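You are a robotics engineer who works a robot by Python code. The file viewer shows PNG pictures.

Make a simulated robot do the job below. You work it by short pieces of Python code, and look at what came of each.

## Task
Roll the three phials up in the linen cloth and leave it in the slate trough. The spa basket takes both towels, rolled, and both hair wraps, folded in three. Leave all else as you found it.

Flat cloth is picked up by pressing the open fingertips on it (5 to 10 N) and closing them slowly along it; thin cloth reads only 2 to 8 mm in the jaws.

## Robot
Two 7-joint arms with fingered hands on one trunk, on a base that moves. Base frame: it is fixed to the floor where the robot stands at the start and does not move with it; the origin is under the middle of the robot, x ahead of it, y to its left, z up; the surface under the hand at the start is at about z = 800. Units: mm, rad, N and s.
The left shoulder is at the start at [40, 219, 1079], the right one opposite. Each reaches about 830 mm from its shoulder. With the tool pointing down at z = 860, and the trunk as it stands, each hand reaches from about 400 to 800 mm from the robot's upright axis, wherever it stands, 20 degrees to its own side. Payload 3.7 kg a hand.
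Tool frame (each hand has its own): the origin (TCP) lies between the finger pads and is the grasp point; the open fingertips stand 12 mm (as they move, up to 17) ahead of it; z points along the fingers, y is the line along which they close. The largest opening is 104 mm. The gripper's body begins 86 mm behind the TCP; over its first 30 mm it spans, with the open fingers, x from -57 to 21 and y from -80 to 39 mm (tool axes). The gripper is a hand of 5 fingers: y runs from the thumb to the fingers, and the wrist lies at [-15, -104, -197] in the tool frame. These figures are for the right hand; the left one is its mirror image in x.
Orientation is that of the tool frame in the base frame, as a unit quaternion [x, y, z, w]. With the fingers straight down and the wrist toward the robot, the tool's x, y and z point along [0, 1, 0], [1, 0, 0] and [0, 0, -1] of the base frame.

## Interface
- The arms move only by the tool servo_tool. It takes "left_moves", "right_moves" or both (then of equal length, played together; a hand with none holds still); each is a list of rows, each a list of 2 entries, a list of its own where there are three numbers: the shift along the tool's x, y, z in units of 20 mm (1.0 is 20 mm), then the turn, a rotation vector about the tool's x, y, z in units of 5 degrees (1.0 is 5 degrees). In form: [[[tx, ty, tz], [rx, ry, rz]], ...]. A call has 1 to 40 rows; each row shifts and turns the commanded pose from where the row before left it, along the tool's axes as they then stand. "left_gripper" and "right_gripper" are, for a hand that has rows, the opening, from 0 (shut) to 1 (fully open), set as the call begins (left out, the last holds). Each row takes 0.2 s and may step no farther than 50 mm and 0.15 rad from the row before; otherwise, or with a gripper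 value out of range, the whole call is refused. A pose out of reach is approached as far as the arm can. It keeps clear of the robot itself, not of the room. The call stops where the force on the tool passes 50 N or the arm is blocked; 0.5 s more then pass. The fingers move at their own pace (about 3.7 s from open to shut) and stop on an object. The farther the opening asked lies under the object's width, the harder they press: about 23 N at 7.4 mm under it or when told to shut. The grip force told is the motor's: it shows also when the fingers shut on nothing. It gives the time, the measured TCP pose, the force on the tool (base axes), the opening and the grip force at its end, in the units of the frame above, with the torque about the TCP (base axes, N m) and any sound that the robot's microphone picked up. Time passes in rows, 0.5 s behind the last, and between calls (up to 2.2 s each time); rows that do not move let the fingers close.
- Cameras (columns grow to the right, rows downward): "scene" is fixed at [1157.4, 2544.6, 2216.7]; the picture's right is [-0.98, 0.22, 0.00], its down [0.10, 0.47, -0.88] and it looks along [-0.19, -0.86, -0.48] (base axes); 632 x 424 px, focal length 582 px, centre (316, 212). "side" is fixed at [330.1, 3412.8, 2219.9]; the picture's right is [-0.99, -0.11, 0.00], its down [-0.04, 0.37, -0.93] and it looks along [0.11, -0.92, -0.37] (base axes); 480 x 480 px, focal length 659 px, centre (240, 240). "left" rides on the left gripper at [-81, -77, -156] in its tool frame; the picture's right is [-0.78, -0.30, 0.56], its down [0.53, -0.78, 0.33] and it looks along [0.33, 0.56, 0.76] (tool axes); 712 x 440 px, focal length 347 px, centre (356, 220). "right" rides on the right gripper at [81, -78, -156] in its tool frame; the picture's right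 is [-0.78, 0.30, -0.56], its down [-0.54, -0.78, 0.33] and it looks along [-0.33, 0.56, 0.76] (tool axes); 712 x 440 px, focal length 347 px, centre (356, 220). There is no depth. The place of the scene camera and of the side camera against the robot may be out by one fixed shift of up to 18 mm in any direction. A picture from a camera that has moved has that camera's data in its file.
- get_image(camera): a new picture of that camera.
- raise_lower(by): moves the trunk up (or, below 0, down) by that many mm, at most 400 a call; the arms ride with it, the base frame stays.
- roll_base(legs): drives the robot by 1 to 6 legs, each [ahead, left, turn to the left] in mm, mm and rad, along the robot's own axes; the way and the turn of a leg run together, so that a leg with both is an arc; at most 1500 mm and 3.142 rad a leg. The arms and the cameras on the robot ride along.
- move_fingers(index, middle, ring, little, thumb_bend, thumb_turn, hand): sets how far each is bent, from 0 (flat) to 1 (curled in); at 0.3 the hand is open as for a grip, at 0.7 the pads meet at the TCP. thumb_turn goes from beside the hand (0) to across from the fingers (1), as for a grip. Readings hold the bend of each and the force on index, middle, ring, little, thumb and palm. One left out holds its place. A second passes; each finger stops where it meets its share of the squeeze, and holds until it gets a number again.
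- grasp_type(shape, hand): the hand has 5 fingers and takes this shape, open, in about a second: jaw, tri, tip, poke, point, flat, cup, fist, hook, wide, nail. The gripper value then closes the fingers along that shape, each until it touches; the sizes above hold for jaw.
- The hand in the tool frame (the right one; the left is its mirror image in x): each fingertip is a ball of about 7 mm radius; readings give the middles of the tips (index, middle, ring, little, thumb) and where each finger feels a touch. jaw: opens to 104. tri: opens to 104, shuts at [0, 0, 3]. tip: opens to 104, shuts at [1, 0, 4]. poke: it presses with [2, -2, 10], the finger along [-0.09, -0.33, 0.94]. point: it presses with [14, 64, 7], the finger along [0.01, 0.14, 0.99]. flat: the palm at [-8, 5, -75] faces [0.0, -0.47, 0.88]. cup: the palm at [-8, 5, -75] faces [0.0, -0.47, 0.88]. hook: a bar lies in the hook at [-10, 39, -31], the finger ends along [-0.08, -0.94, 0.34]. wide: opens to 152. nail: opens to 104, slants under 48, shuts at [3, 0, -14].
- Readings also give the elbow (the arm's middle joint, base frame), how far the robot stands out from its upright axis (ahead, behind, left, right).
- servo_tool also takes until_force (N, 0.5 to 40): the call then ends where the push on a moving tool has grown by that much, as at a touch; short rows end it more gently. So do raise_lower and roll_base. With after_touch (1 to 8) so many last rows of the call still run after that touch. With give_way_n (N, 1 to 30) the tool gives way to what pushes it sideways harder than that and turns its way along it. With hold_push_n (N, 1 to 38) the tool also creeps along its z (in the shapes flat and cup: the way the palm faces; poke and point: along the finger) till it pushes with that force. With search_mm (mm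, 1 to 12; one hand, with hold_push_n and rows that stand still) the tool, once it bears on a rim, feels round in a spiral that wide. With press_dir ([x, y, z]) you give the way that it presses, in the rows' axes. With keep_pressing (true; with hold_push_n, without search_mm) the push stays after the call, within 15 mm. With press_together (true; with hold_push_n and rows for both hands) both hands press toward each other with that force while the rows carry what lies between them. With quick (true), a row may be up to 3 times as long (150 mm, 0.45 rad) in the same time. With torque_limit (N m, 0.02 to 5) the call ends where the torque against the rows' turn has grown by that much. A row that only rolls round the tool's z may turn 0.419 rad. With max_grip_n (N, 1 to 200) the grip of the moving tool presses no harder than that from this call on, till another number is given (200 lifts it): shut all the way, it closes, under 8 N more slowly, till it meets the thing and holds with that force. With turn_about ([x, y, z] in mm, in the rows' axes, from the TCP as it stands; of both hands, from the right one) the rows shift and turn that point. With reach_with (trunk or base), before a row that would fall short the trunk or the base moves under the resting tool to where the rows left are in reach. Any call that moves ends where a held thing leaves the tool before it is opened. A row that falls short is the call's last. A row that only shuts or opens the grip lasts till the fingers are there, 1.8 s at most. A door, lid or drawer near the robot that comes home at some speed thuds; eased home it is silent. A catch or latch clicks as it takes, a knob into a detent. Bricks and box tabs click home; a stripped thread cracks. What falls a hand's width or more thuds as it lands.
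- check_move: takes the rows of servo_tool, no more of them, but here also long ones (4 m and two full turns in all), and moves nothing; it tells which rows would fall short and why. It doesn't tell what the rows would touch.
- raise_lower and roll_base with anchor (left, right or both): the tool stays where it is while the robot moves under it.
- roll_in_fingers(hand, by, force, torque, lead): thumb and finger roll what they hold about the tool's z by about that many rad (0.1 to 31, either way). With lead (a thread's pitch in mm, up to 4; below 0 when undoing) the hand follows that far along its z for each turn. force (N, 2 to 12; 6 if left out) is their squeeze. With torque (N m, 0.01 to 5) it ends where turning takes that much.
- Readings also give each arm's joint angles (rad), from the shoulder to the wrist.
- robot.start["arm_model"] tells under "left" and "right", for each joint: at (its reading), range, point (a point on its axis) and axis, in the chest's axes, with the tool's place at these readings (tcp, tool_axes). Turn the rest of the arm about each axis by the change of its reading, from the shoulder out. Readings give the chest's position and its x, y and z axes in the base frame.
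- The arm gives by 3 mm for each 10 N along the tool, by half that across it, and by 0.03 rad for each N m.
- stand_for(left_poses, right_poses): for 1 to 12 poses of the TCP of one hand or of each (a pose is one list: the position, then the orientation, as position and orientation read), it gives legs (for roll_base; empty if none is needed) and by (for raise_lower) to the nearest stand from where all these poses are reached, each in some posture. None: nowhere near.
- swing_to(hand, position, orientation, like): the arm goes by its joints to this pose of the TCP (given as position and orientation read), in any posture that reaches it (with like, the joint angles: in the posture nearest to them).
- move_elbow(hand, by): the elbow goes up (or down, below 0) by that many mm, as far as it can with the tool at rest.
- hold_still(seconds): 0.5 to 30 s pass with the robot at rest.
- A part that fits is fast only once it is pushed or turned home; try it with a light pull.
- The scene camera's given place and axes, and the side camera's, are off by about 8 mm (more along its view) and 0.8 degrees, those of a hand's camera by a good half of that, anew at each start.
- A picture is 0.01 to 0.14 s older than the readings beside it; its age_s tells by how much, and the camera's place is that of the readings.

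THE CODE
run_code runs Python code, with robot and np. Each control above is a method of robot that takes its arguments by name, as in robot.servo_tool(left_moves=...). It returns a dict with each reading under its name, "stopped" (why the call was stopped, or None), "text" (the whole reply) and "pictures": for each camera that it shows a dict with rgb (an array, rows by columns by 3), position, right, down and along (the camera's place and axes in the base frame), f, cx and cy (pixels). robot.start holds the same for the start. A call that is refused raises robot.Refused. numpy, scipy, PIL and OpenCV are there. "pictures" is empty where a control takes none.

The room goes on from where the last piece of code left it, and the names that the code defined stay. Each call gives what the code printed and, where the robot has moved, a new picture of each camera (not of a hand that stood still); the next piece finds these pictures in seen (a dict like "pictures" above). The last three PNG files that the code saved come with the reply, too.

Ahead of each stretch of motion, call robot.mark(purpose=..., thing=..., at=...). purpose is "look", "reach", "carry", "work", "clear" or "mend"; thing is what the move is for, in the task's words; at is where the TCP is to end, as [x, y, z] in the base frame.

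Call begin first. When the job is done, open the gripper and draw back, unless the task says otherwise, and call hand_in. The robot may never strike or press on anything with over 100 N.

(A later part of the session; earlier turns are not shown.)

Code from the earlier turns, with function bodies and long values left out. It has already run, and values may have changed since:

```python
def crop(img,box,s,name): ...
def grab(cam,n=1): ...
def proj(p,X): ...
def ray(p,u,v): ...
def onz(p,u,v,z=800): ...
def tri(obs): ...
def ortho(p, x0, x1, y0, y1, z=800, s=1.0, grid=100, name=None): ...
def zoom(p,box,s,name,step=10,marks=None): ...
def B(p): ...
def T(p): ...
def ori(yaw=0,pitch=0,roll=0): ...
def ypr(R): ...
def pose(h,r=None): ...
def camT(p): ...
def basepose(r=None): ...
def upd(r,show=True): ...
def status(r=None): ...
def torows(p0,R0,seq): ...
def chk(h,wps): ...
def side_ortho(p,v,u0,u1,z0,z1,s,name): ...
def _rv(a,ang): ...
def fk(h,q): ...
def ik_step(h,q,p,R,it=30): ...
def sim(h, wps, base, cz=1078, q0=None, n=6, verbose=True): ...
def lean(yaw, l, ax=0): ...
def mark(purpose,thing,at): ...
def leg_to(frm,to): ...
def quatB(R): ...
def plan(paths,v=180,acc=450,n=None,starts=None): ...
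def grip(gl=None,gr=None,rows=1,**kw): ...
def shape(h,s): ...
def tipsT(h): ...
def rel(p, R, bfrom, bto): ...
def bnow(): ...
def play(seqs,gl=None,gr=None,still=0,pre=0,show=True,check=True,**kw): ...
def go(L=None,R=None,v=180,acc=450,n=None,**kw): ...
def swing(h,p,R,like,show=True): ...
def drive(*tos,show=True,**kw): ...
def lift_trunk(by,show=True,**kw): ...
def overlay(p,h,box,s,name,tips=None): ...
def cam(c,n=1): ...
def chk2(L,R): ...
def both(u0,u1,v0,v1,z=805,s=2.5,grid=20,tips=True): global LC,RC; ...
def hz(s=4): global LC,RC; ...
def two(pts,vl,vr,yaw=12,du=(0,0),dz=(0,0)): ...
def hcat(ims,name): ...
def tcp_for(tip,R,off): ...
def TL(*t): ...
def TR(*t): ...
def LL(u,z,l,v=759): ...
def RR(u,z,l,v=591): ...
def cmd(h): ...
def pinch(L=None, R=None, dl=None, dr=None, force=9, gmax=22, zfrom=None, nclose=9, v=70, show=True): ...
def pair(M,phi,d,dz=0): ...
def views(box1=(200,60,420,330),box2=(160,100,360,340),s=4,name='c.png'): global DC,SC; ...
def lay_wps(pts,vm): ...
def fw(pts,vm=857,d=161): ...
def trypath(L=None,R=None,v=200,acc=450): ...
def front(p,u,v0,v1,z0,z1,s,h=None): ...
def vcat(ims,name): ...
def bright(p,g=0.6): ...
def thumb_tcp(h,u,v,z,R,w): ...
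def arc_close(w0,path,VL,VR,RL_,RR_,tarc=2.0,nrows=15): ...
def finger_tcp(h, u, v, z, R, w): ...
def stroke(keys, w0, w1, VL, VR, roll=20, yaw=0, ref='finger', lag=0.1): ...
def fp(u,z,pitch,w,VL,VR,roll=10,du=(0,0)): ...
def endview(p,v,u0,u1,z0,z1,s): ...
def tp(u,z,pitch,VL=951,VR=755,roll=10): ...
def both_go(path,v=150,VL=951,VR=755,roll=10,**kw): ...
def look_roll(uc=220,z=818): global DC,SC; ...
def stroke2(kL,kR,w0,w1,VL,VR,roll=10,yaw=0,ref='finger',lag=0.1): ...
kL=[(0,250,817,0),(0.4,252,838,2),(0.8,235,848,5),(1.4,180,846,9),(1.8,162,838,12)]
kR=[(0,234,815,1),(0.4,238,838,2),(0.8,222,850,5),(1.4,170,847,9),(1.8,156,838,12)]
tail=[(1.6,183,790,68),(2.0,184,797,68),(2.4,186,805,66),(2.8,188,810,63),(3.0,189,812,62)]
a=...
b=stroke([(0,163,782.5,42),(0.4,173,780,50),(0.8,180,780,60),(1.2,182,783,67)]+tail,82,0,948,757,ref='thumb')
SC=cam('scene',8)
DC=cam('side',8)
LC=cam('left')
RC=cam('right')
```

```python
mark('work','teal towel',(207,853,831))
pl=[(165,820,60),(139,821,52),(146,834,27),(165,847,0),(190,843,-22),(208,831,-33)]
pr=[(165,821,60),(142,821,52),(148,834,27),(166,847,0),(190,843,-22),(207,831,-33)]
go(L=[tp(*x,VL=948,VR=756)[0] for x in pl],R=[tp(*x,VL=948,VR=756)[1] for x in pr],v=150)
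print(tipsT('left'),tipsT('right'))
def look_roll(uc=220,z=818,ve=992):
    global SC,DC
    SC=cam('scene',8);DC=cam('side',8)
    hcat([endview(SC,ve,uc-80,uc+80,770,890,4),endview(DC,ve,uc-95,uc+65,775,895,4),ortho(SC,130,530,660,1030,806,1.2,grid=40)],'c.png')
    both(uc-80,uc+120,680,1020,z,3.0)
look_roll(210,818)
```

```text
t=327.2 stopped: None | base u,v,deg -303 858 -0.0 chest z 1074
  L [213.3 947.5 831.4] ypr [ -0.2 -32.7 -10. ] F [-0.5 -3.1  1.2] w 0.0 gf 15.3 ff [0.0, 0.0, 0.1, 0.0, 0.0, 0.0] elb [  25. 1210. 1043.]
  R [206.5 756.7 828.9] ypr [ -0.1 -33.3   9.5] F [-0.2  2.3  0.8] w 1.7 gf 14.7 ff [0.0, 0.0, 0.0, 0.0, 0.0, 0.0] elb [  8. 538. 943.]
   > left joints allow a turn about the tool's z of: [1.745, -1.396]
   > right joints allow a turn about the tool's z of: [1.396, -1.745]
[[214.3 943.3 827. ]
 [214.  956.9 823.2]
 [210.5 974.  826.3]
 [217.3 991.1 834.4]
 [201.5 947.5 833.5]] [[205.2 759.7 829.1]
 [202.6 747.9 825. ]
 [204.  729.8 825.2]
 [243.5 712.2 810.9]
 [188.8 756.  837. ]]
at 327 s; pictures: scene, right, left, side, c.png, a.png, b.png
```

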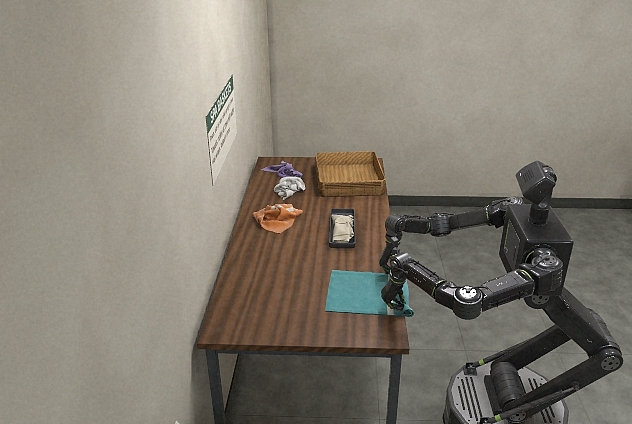

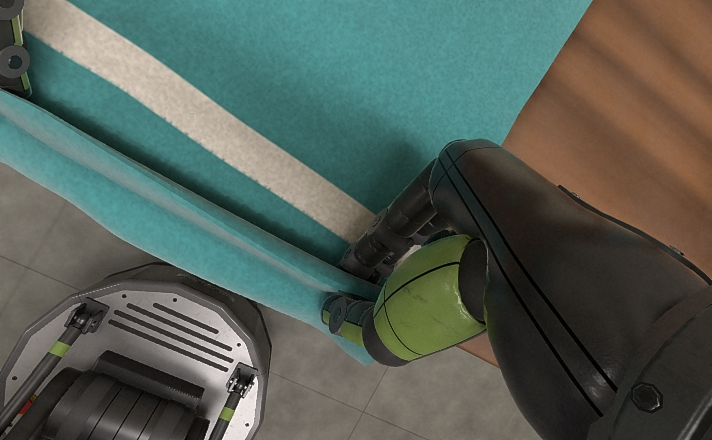

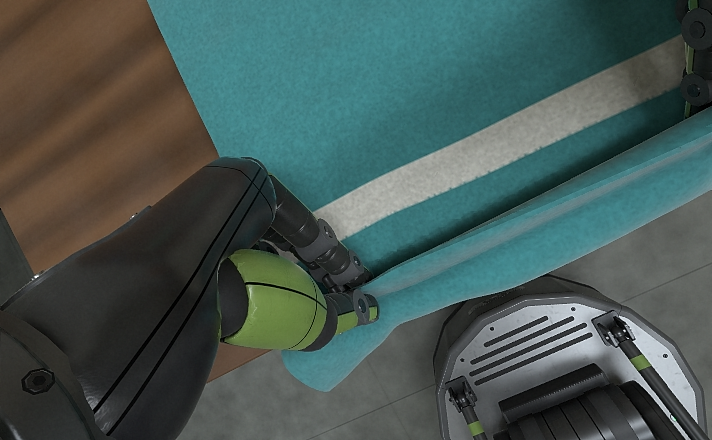

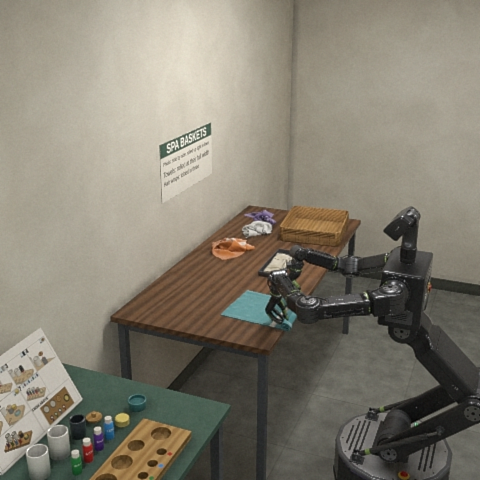

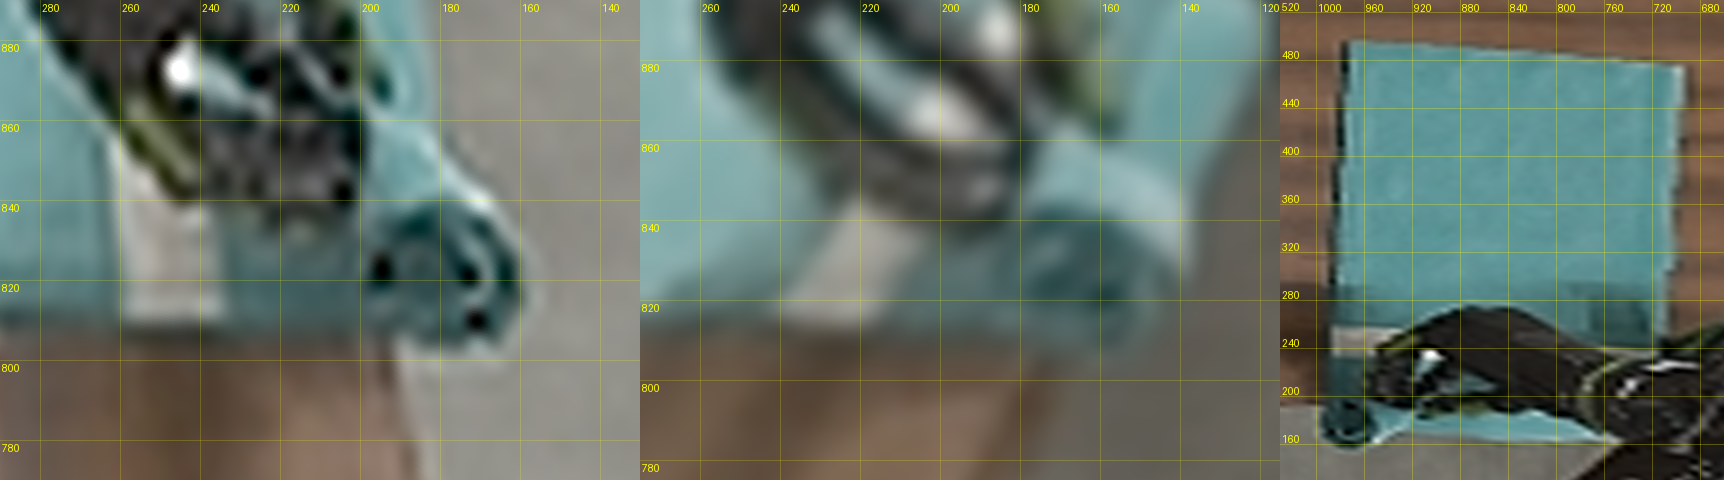

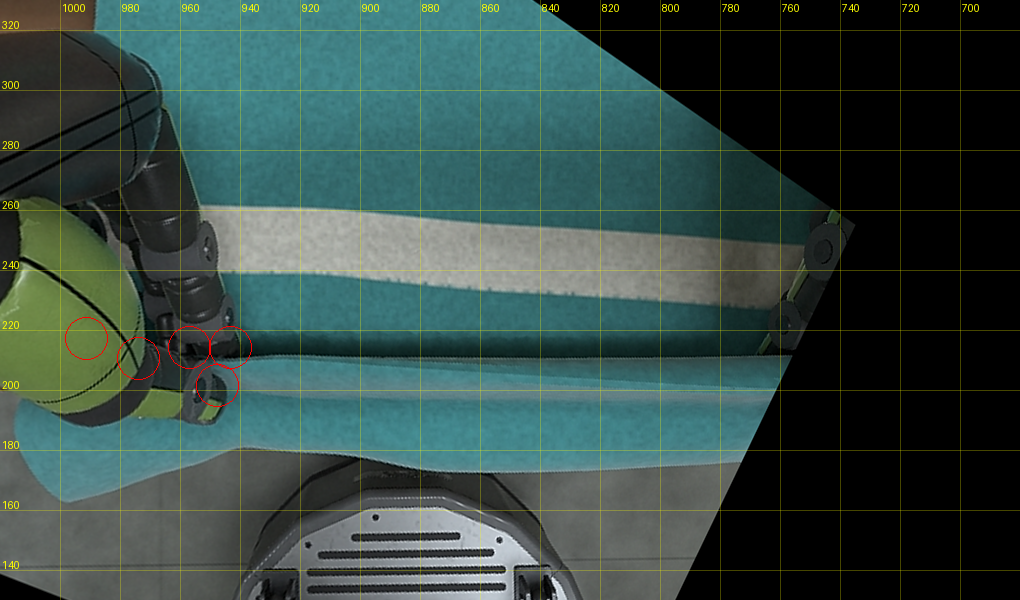

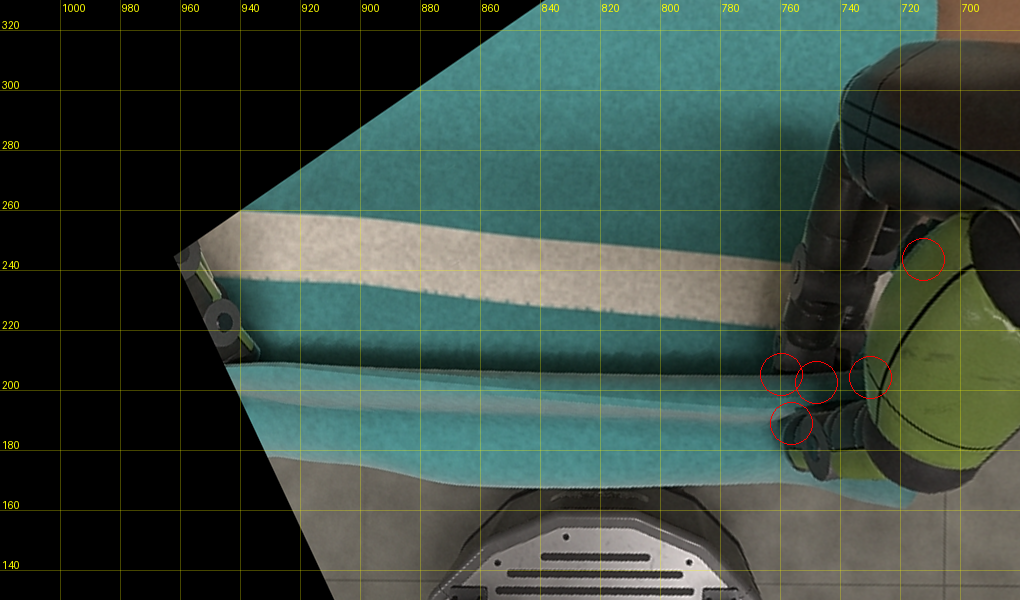

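```python
kL=[(0,196.5,834,-33),(0.2,204,834,-31),(0.4,212,833,-25),(0.6,216,833,-18),(0.8,217,833,-10),(1.0,217,833,-2),(1.4,217,833,9),(1.8,217,833,15)]
kR=[(0,195,836,-33),(0.2,201,837,-30),(0.4,208,837,-23),(0.6,212,836,-15),(0.8,213,835,-7),(1.0,213,834,0),(1.4,213,834,9),(1.8,213,834,15)]
play(stroke2(kL,kR,0,50,948,756,ref='thumb'),gl=50/104,gr=50/104)
print(tipsT('left'),tipsT('right'))
look_roll(220,820)
```

```text
t=329.5 stopped: None | base u,v,deg -303 858 -0.0 chest z 1073
  L [252.6 948.1 844.1] ypr [ -0.2  15.3 -10. ] F [-0.2 -1.  -0.3] w 50.5 gf 0.0 ff [0.0, 0.0, 0.0, 0.0, 0.0, 0.0] elb [ -13. 1268. 1023.]
  R [242.9 755.1 841.5] ypr [ 0.1 14.8  9.8] F [-0.3 -0.5  0.8] w 50.2 gf 0.1 ff [0.0, 0.0, 0.0, 0.0, 0.1, 0.1] elb [-55. 474. 899.]
   > left joints allow a turn about the tool's z of: [0.873, -1.92]
   > right joints allow a turn about the tool's z of: [0.873, -3.84]
[[284.5 941.1 850.5]
 [284.5 958.7 847. ]
 [285.4 975.4 848.6]
 [285.5 992.1 857.2]
 [221.7 947.8 832.5]] [[274.6 762.3 846.7]
 [275.3 744.6 844. ]
 [274.8 727.5 845.6]
 [274.7 710.8 853.6]
 [211.8 756.2 830.5]]
at 329 s; pictures: scene, right, left, side, c.png, a.png, b.png
```

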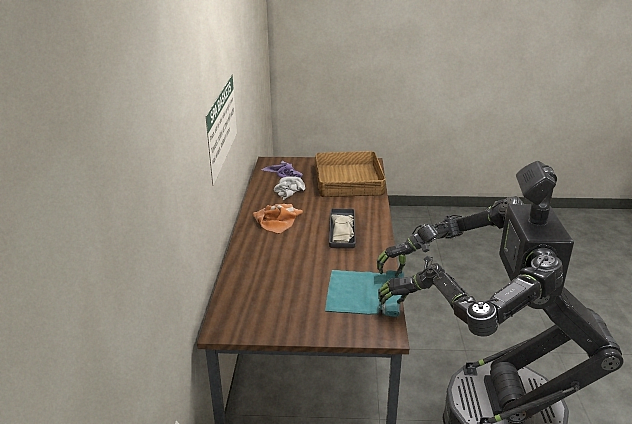

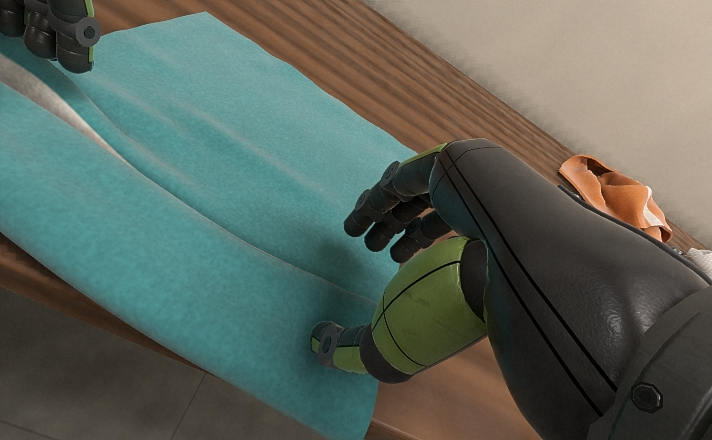

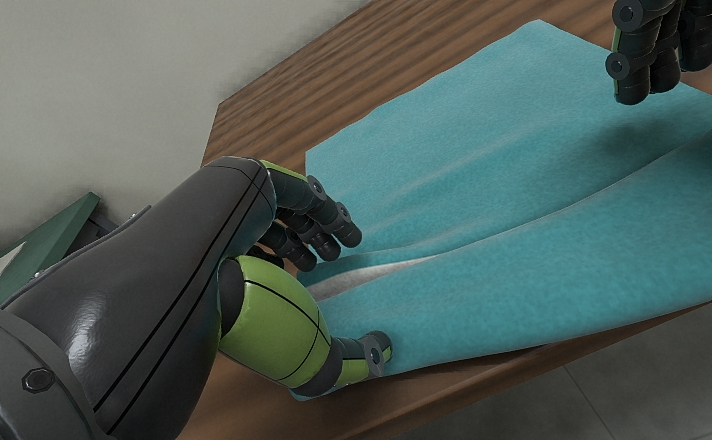

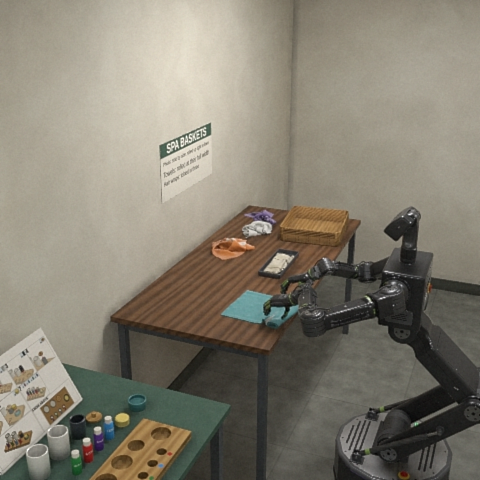

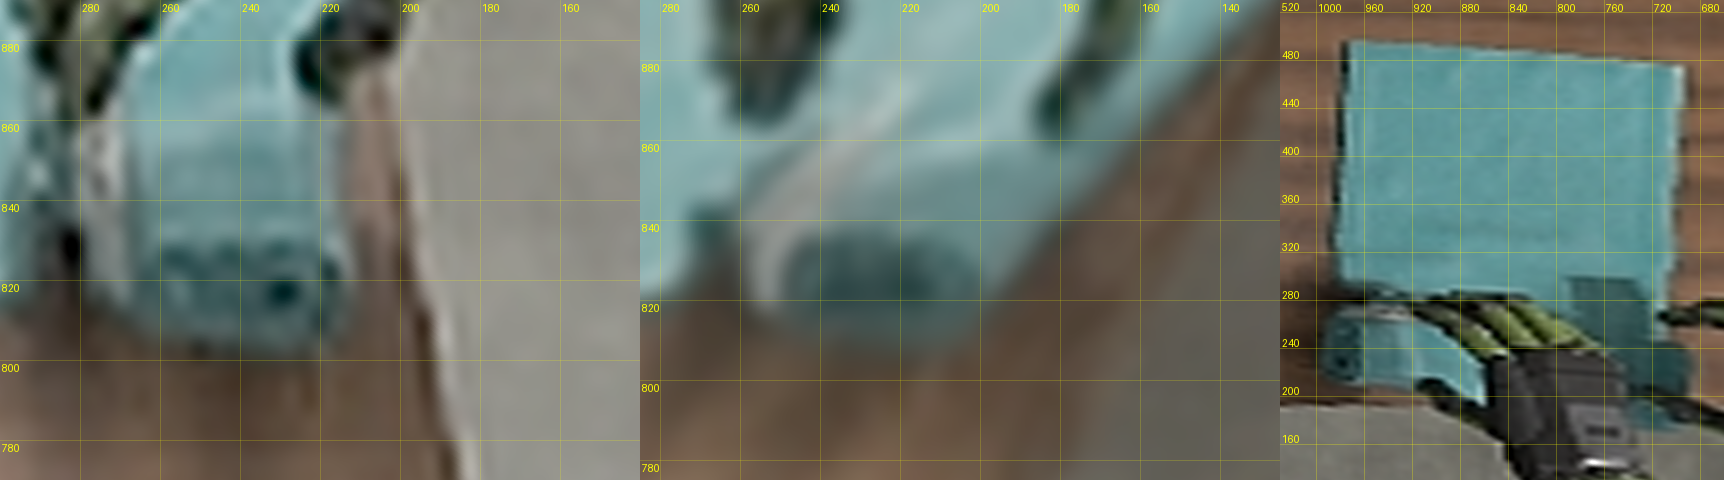

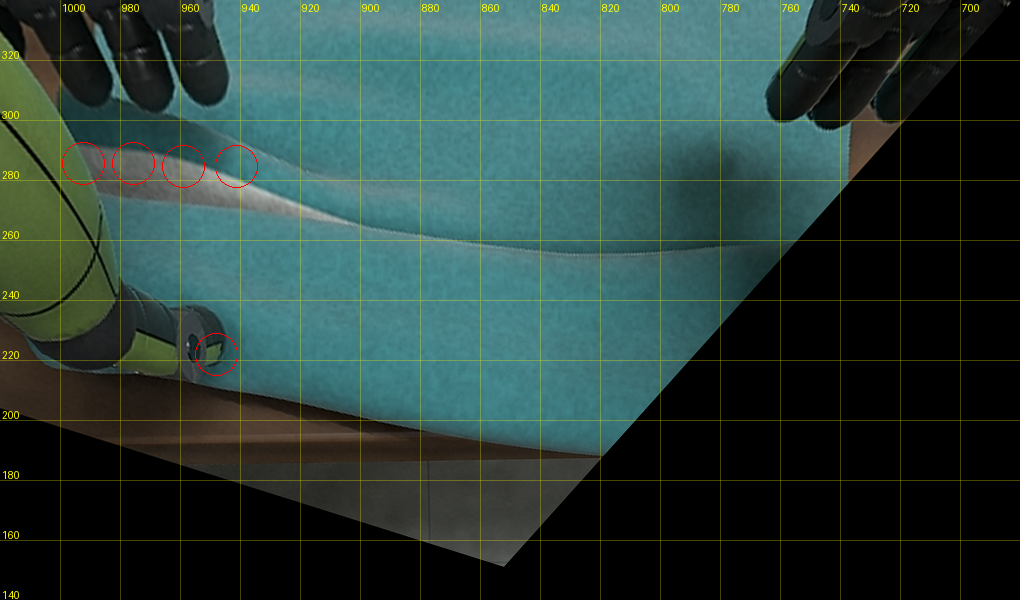

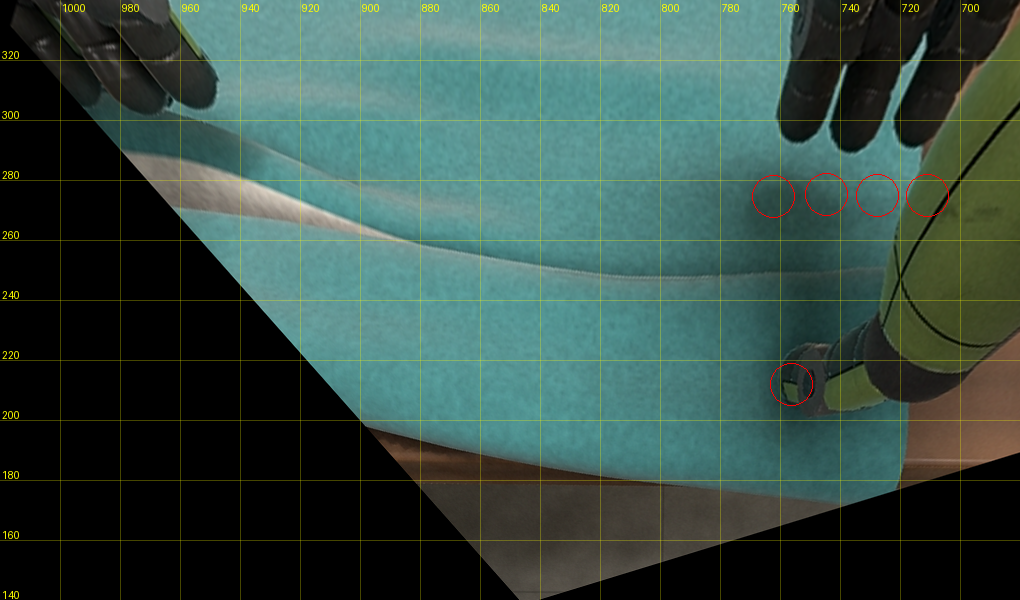

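```python
a=stroke([(0,279.5,847,15),(0.4,268,852,9),(0.8,250,846,8),(1.2,246,830,12),(1.4,246,824,16)],50,50,950,756)
mark('mend','teal towel',(185,950,818))
play({'left':a['left']})
a=stroke([(0,246,824,16),(0.4,246,823,17),(1.0,234,823,19),(1.6,218,823,22),(1.8,216,823,22)],50,50,950,756)
play({'left':a['left']},hold_push_n=2.5)
print(tipsT('left'),tipsT('right'))
look_roll(220,820)
```

```text
t=331.3 stopped: None | base u,v,deg -303 858 -0.0 chest z 1074
  L [219.  949.9 820.3] ypr [ -0.2  16.7 -10.2] F [-0.1 -0.7  0.3] w 50.5 gf 0.1 ff [0.0, 0.1, 0.0, 0.0, 0.0, 0.1] elb [ -25. 1278. 1008.]
  R [242.6 755.5 841.4] ypr [ 0.2 14.6  9.7] F [-0.2 -0.4  0.6] w 50.2 gf 0.0 ff [0.0, 0.0, 0.0, 0.1, 0.0, 0.0] elb [-55. 474. 900.]
   > left joints allow a turn about the tool's z of: [1.222, -1.745]
t=333.5 stopped: None | base u,v,deg -303 858 -0.0 chest z 1074
  L [192.2 948.7 810.3] ypr [-0.4 23.1 -9.9] F [ 1.7 -0.8  3.8] w 50.8 gf 0.1 ff [0.0, 0.1, 0.0, 0.0, 0.1, 0.1] elb [ -38. 1284.  985.]
  R [242.6 755.5 841.4] ypr [ 0.2 14.6  9.9] F [-0.4 -0.5  0.8] w 50.2 gf 0.1 ff [0.0, 0.0, 0.0, 0.1, 0.1, 0.0] elb [-55. 474. 900.]
   > left joints allow a turn about the tool's z of: [6.109, -1.571]
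[[222.9 941.5 821. ]
 [225.4 958.8 817.7]
 [224.6 975.7 818.7]
 [223.  992.6 827.8]
 [163.1 948.5 794.6]] [[274.3 762.7 846.5]
 [275.1 745.  843.7]
 [274.6 727.9 845.3]
 [274.5 711.2 853.3]
 [211.4 756.5 830.5]]
at 334 s; pictures: scene, left, side, c.png, a.png, b.png
```

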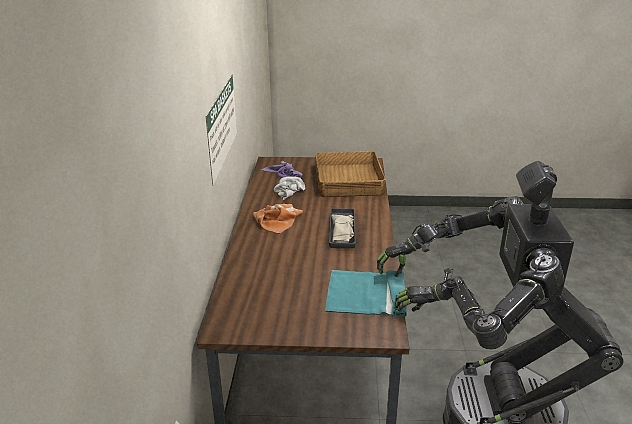

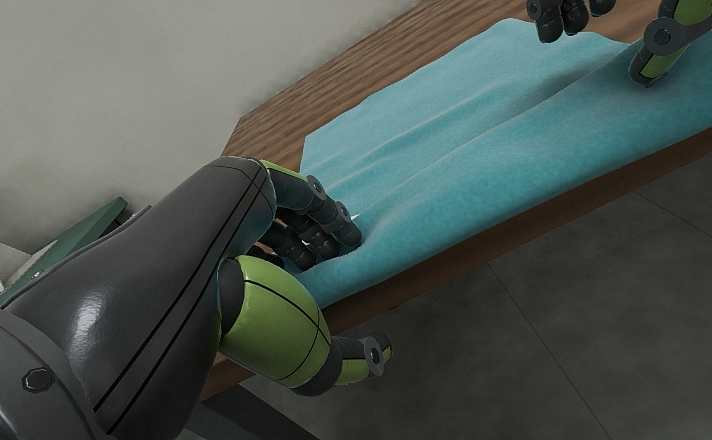

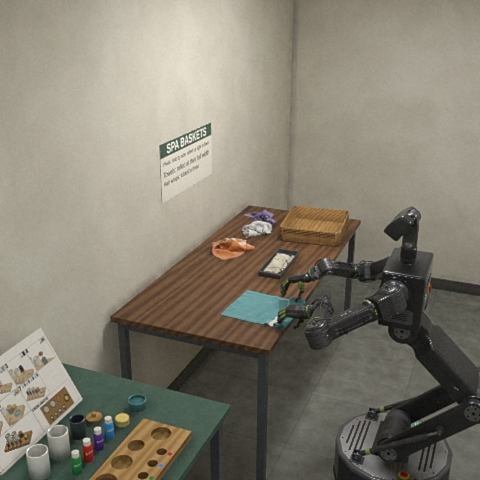

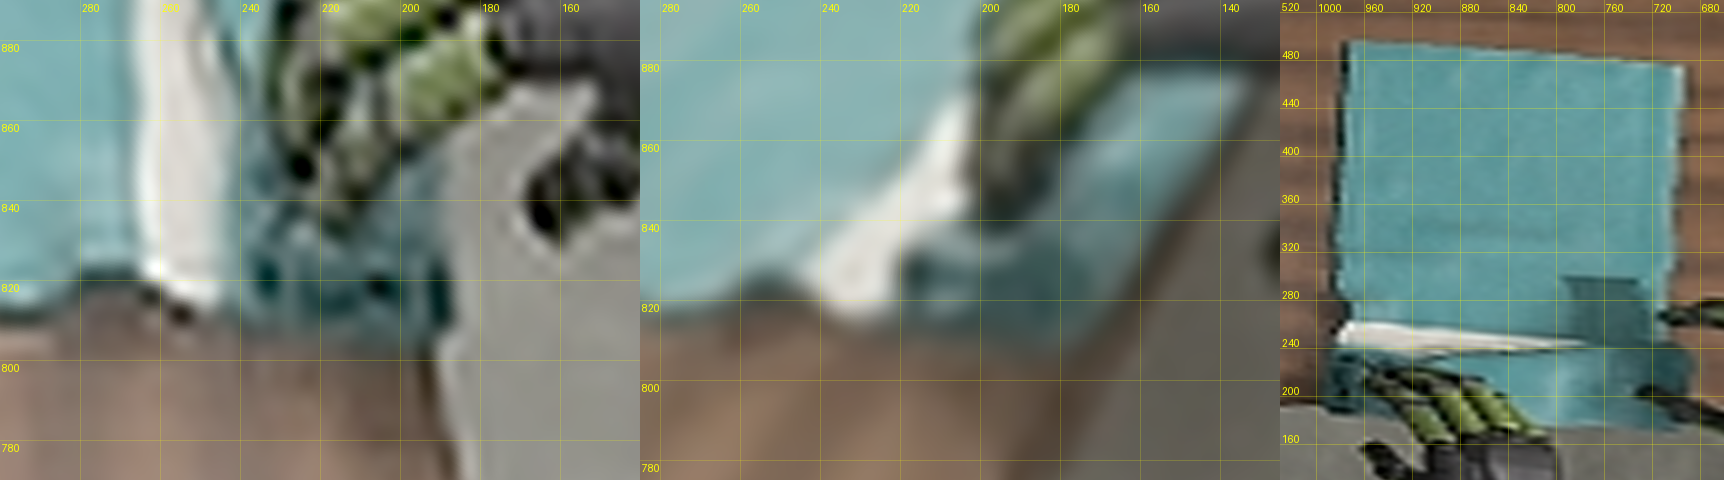

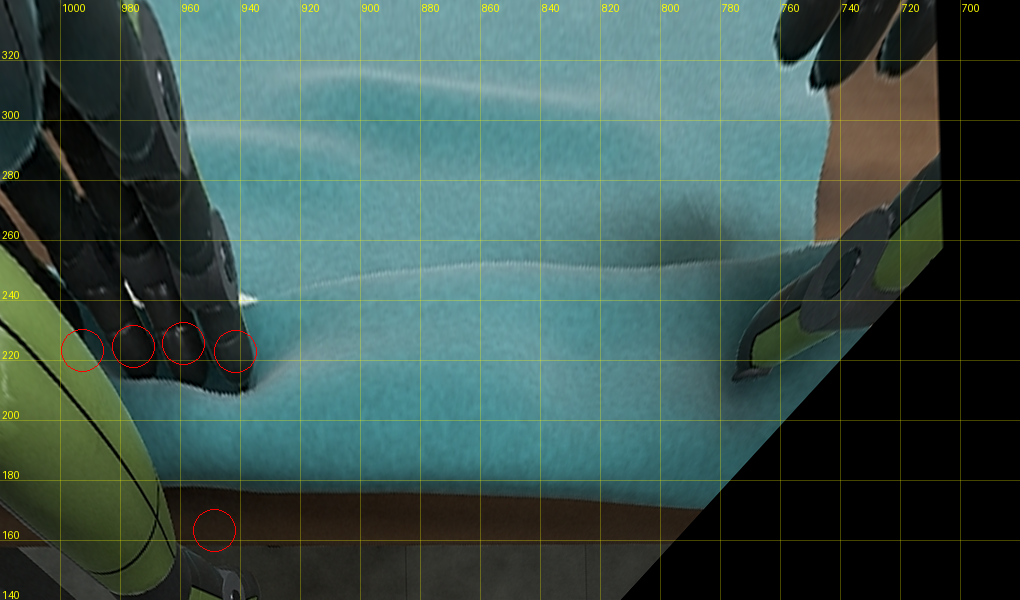

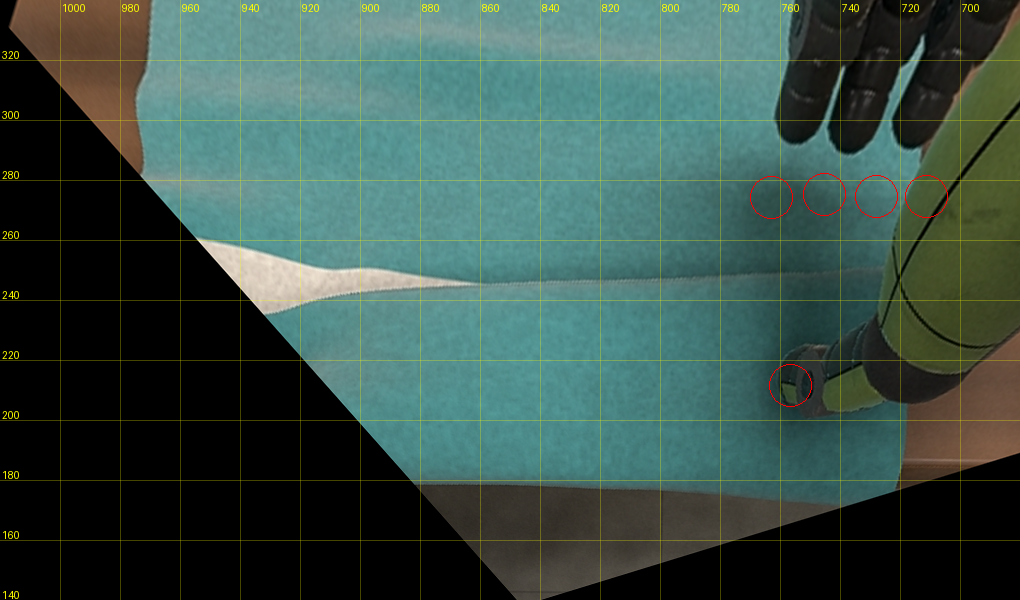

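```python
a=stroke([(0,220.4,817.5,23),(0.4,214,817.5,27),(0.8,208,817.5,35),(1.2,206,818,44),(1.6,206,819,50)],50,50,949,756)
b=stroke([(0,212,833,15),(0.4,196,843,20),(0.8,165,834,30),(1.2,155,802,42),(1.6,165,781,52)],50,50,949,756,ref='thumb')
mark('reach','teal towel',(192,853,817))
play({'left':a['left'],'right':b['right']})
print(tipsT('left'),tipsT('right'))
tail=[(1.0,184,793,66),(1.4,186,804,65),(1.8,189,812,62)]
a=stroke([(0,165,771,50),(0.2,173,775,55),(0.6,182,783,63)]+tail,50,0,949,756,ref='thumb')
b=stroke([(0,165,781,52),(0.2,174,781,57),(0.6,182,784,65)]+tail,50,0,949,756,ref='thumb')
play({'left':a['left'],'right':b['right']},gl=0,gr=0,still=2,max_grip_n=15)
print(tipsT('left'),tipsT('right'))
SC=cam('scene',8);DC=cam('side',8)
hcat([endview(SC,992,140,300,760,880,5),ortho(SC,130,560,660,1030,806,1.4,grid=20)],'c.png')
LC=cam('left');RC=cam('right')
zoom(LC,(150,50,712,440),1.8,'a.png',step=0);zoom(RC,(0,50,562,440),1.8,'b.png',step=0)
```

```text
t=335.6 stopped: None | base u,v,deg -303 858 -0.0 chest z 1074
  L [185.5 948.6 797.7] ypr [-0.3 50.6 -9.9] F [0.  0.  1.5] w 49.8 gf 0.0 ff [0.1, 0.1, 0.1, 0.0, 0.0, 0.0] elb [ -63. 1277.  928.]
  R [181.3 756.  805.7] ypr [ 0.4 52.   9.6] F [-0.4 -0.5  0.9] w 50.2 gf 0.0 ff [0.1, 0.0, 0.0, 0.1, 0.0, 0.0] elb [-175.  450.  835.]
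   > left joints allow a turn about the tool's z of: [2.094, -2.094]
   > right joints allow a turn about the tool's z of: [1.745, -2.094]
[[207.8 941.5 821.4]
 [210.4 958.3 818.7]
 [209.6 975.4 819.7]
 [204.8 992.5 827.3]
 [166.9 948.2 770.4]] [[203.4 763.3 829. ]
 [205.7 745.6 827.3]
 [204.3 728.5 828.3]
 [199.4 711.8 834.7]
 [163.2 757.  778.1]]
t=338.2 stopped: None | base u,v,deg -303 858 -0.0 chest z 1074
  L [194.5 948.9 821. ] ypr [-0.6 62.8 -9.9] F [ 0.1 -0.4  0.6] w 0.0 gf 14.6 ff [0.0, 0.0, 0.0, 0.0, 0.0, 0.0] elb [ -64. 1271.  920.]
  R [189.  755.6 818.3] ypr [ 1.  61.7  8.9] F [ 0.6 -0.   4.5] w 0.0 gf 15.0 ff [0.0, 0.1, 0.1, 0.0, 0.0, 0.1] elb [-184.  457.  826.]
   > left joints allow a turn about the tool's z of: [2.094, -2.618]
   > right joints allow a turn about the tool's z of: [1.745, -2.269]
[[199.5 940.6 823.4]
 [203.1 958.4 823.4]
 [201.4 976.9 819.5]
 [192.6 993.4 825.2]
 [190.4 948.3 805. ]] [[195.5 763.5 822.2]
 [198.  746.2 820.2]
 [195.6 727.7 818.6]
 [184.9 711.6 822.4]
 [185.7 756.6 804.4]]
at 338 s; pictures: scene, right, left, side, c.png, a.png, b.png
```

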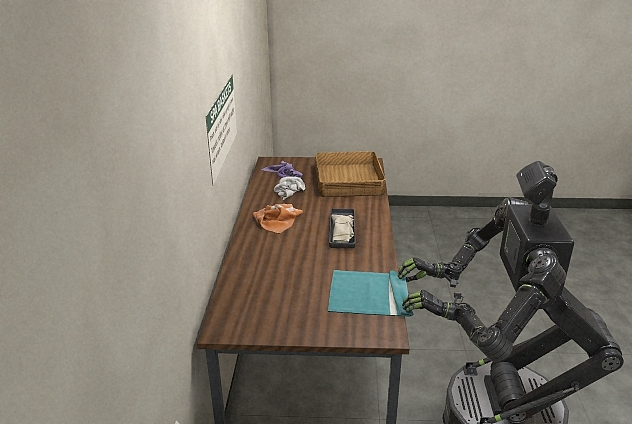

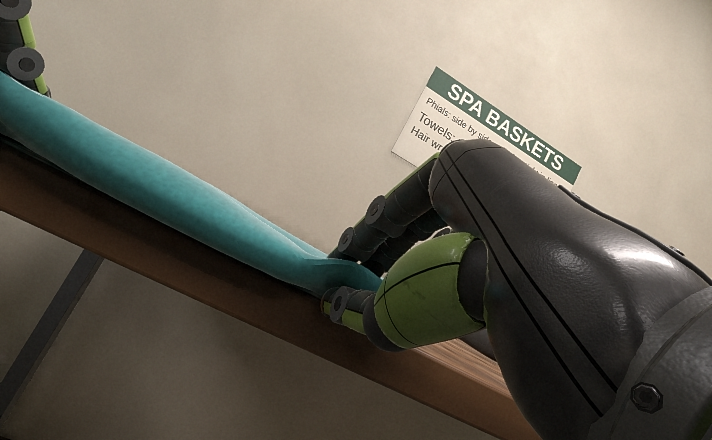

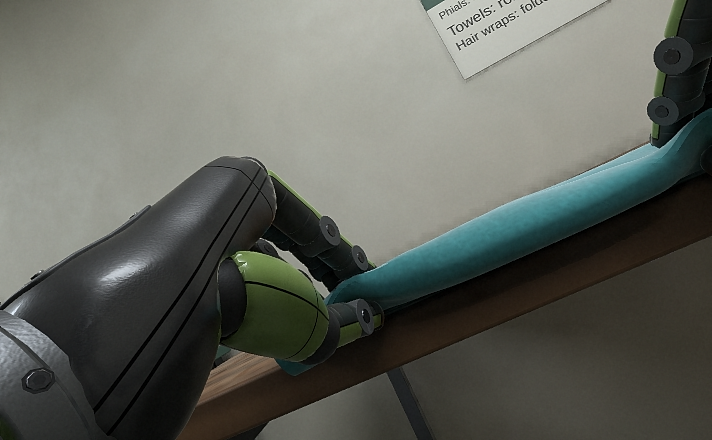

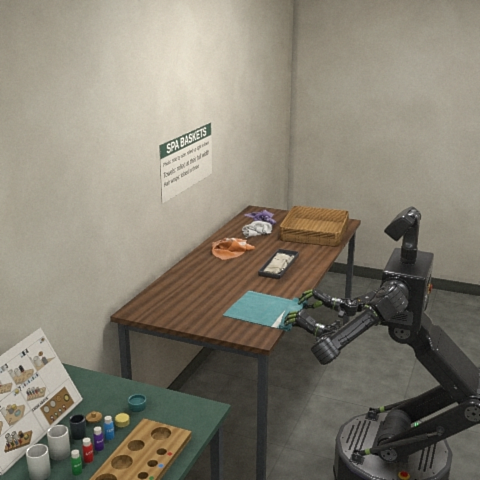

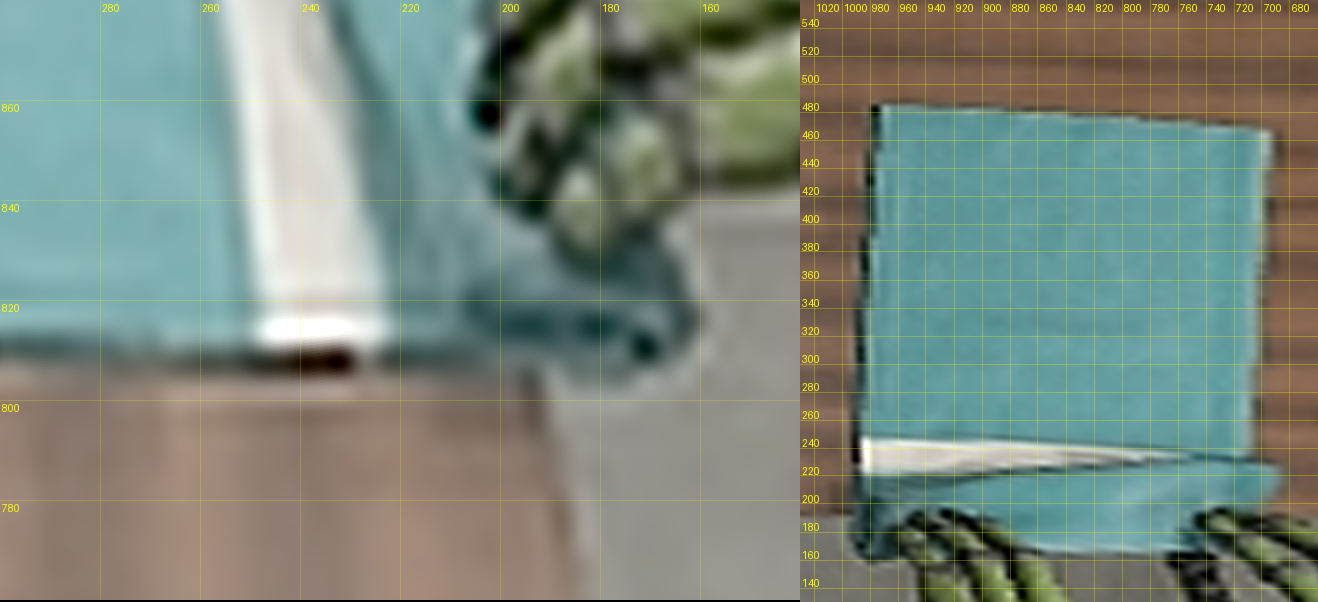

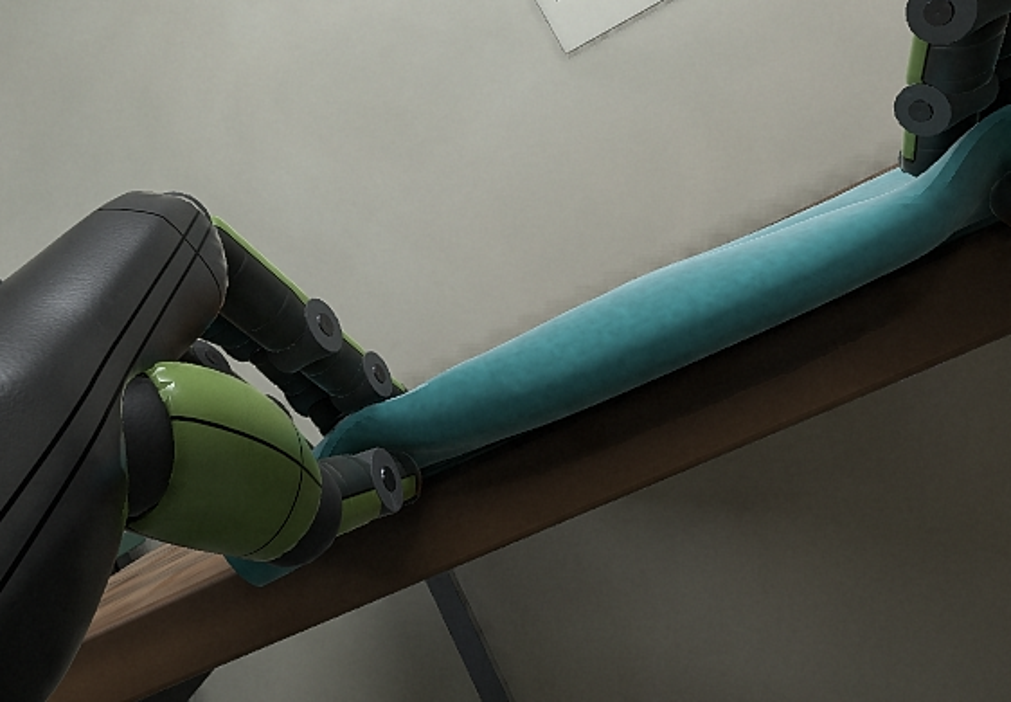

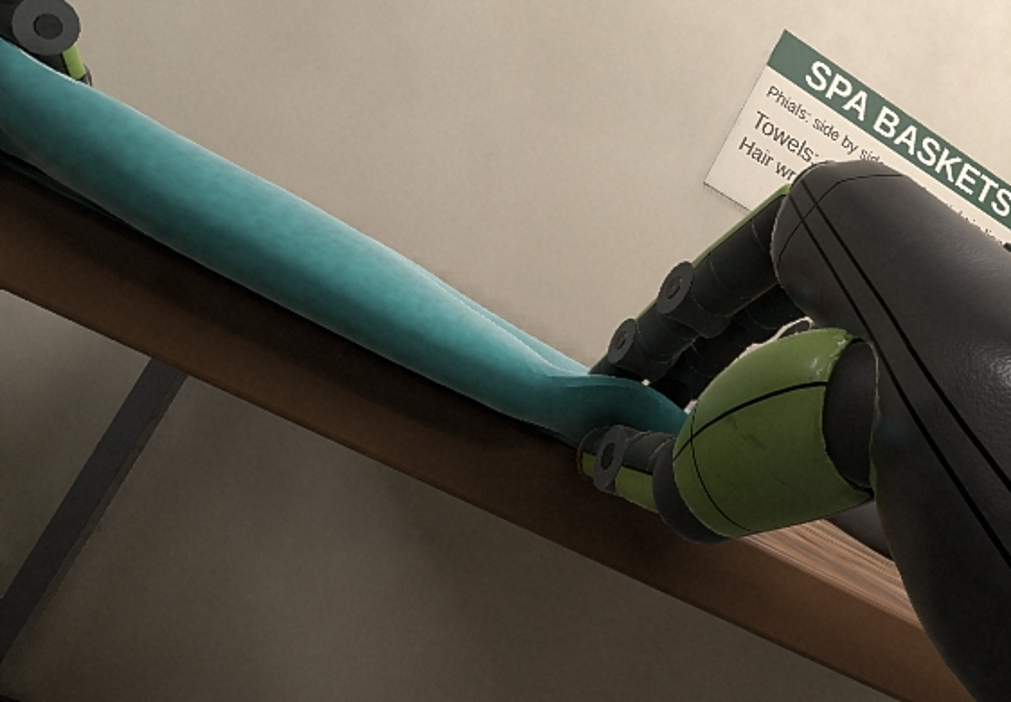

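```python
mark('work','teal towel',(240,853,835))
pl=[(172,821,60),(157,824,52),(162,838,27),(182,850,0),(212,846,-22),(234,835,-32)]
pr=[(172,821,60),(157,824,52),(163,841,27),(185,856,0),(219,851,-22),(244,836,-32)]
go(L=[tp(*x,VL=949,VR=756)[0] for x in pl],R=[tp(*x,VL=949,VR=756)[1] for x in pr],v=150)
print(tipsT('left'),tipsT('right'))
look_roll(230,820)
```

```text
t=342.5 stopped: None | base u,v,deg -303 858 -0.0 chest z 1074
  L [238.9 948.2 834.4] ypr [ -0.7 -31.4 -10.3] F [ 0.1 -2.4 -0.3] w 0.0 gf 15.0 ff [0.0, 0.0, 0.0, 0.1, 0.0, 0.0] elb [  31. 1194. 1035.]
  R [242.8 757.1 832.7] ypr [  0.2 -32.3   9.5] F [-0.6  1.4  0.8] w 0.0 gf 15.3 ff [0.1, 0.0, 0.0, 0.0, 0.0, 0.1] elb [ 20. 564. 952.]
   > left joints allow a turn about the tool's z of: [1.396, -1.222]
   > right joints allow a turn about the tool's z of: [1.222, -1.396]
[[238.5 939.7 831.4]
 [238.4 957.4 827.7]
 [236.4 975.9 830.7]
 [243.6 992.6 836.2]
 [220.5 946.9 839.5]] [[244.8 763.4 828.1]
 [241.1 746.5 827. ]
 [238.9 730.4 829.5]
 [247.1 713.  836.9]
 [227.9 757.8 838.3]]
at 342 s; pictures: scene, right, left, side, c.png, a.png, b.png
```

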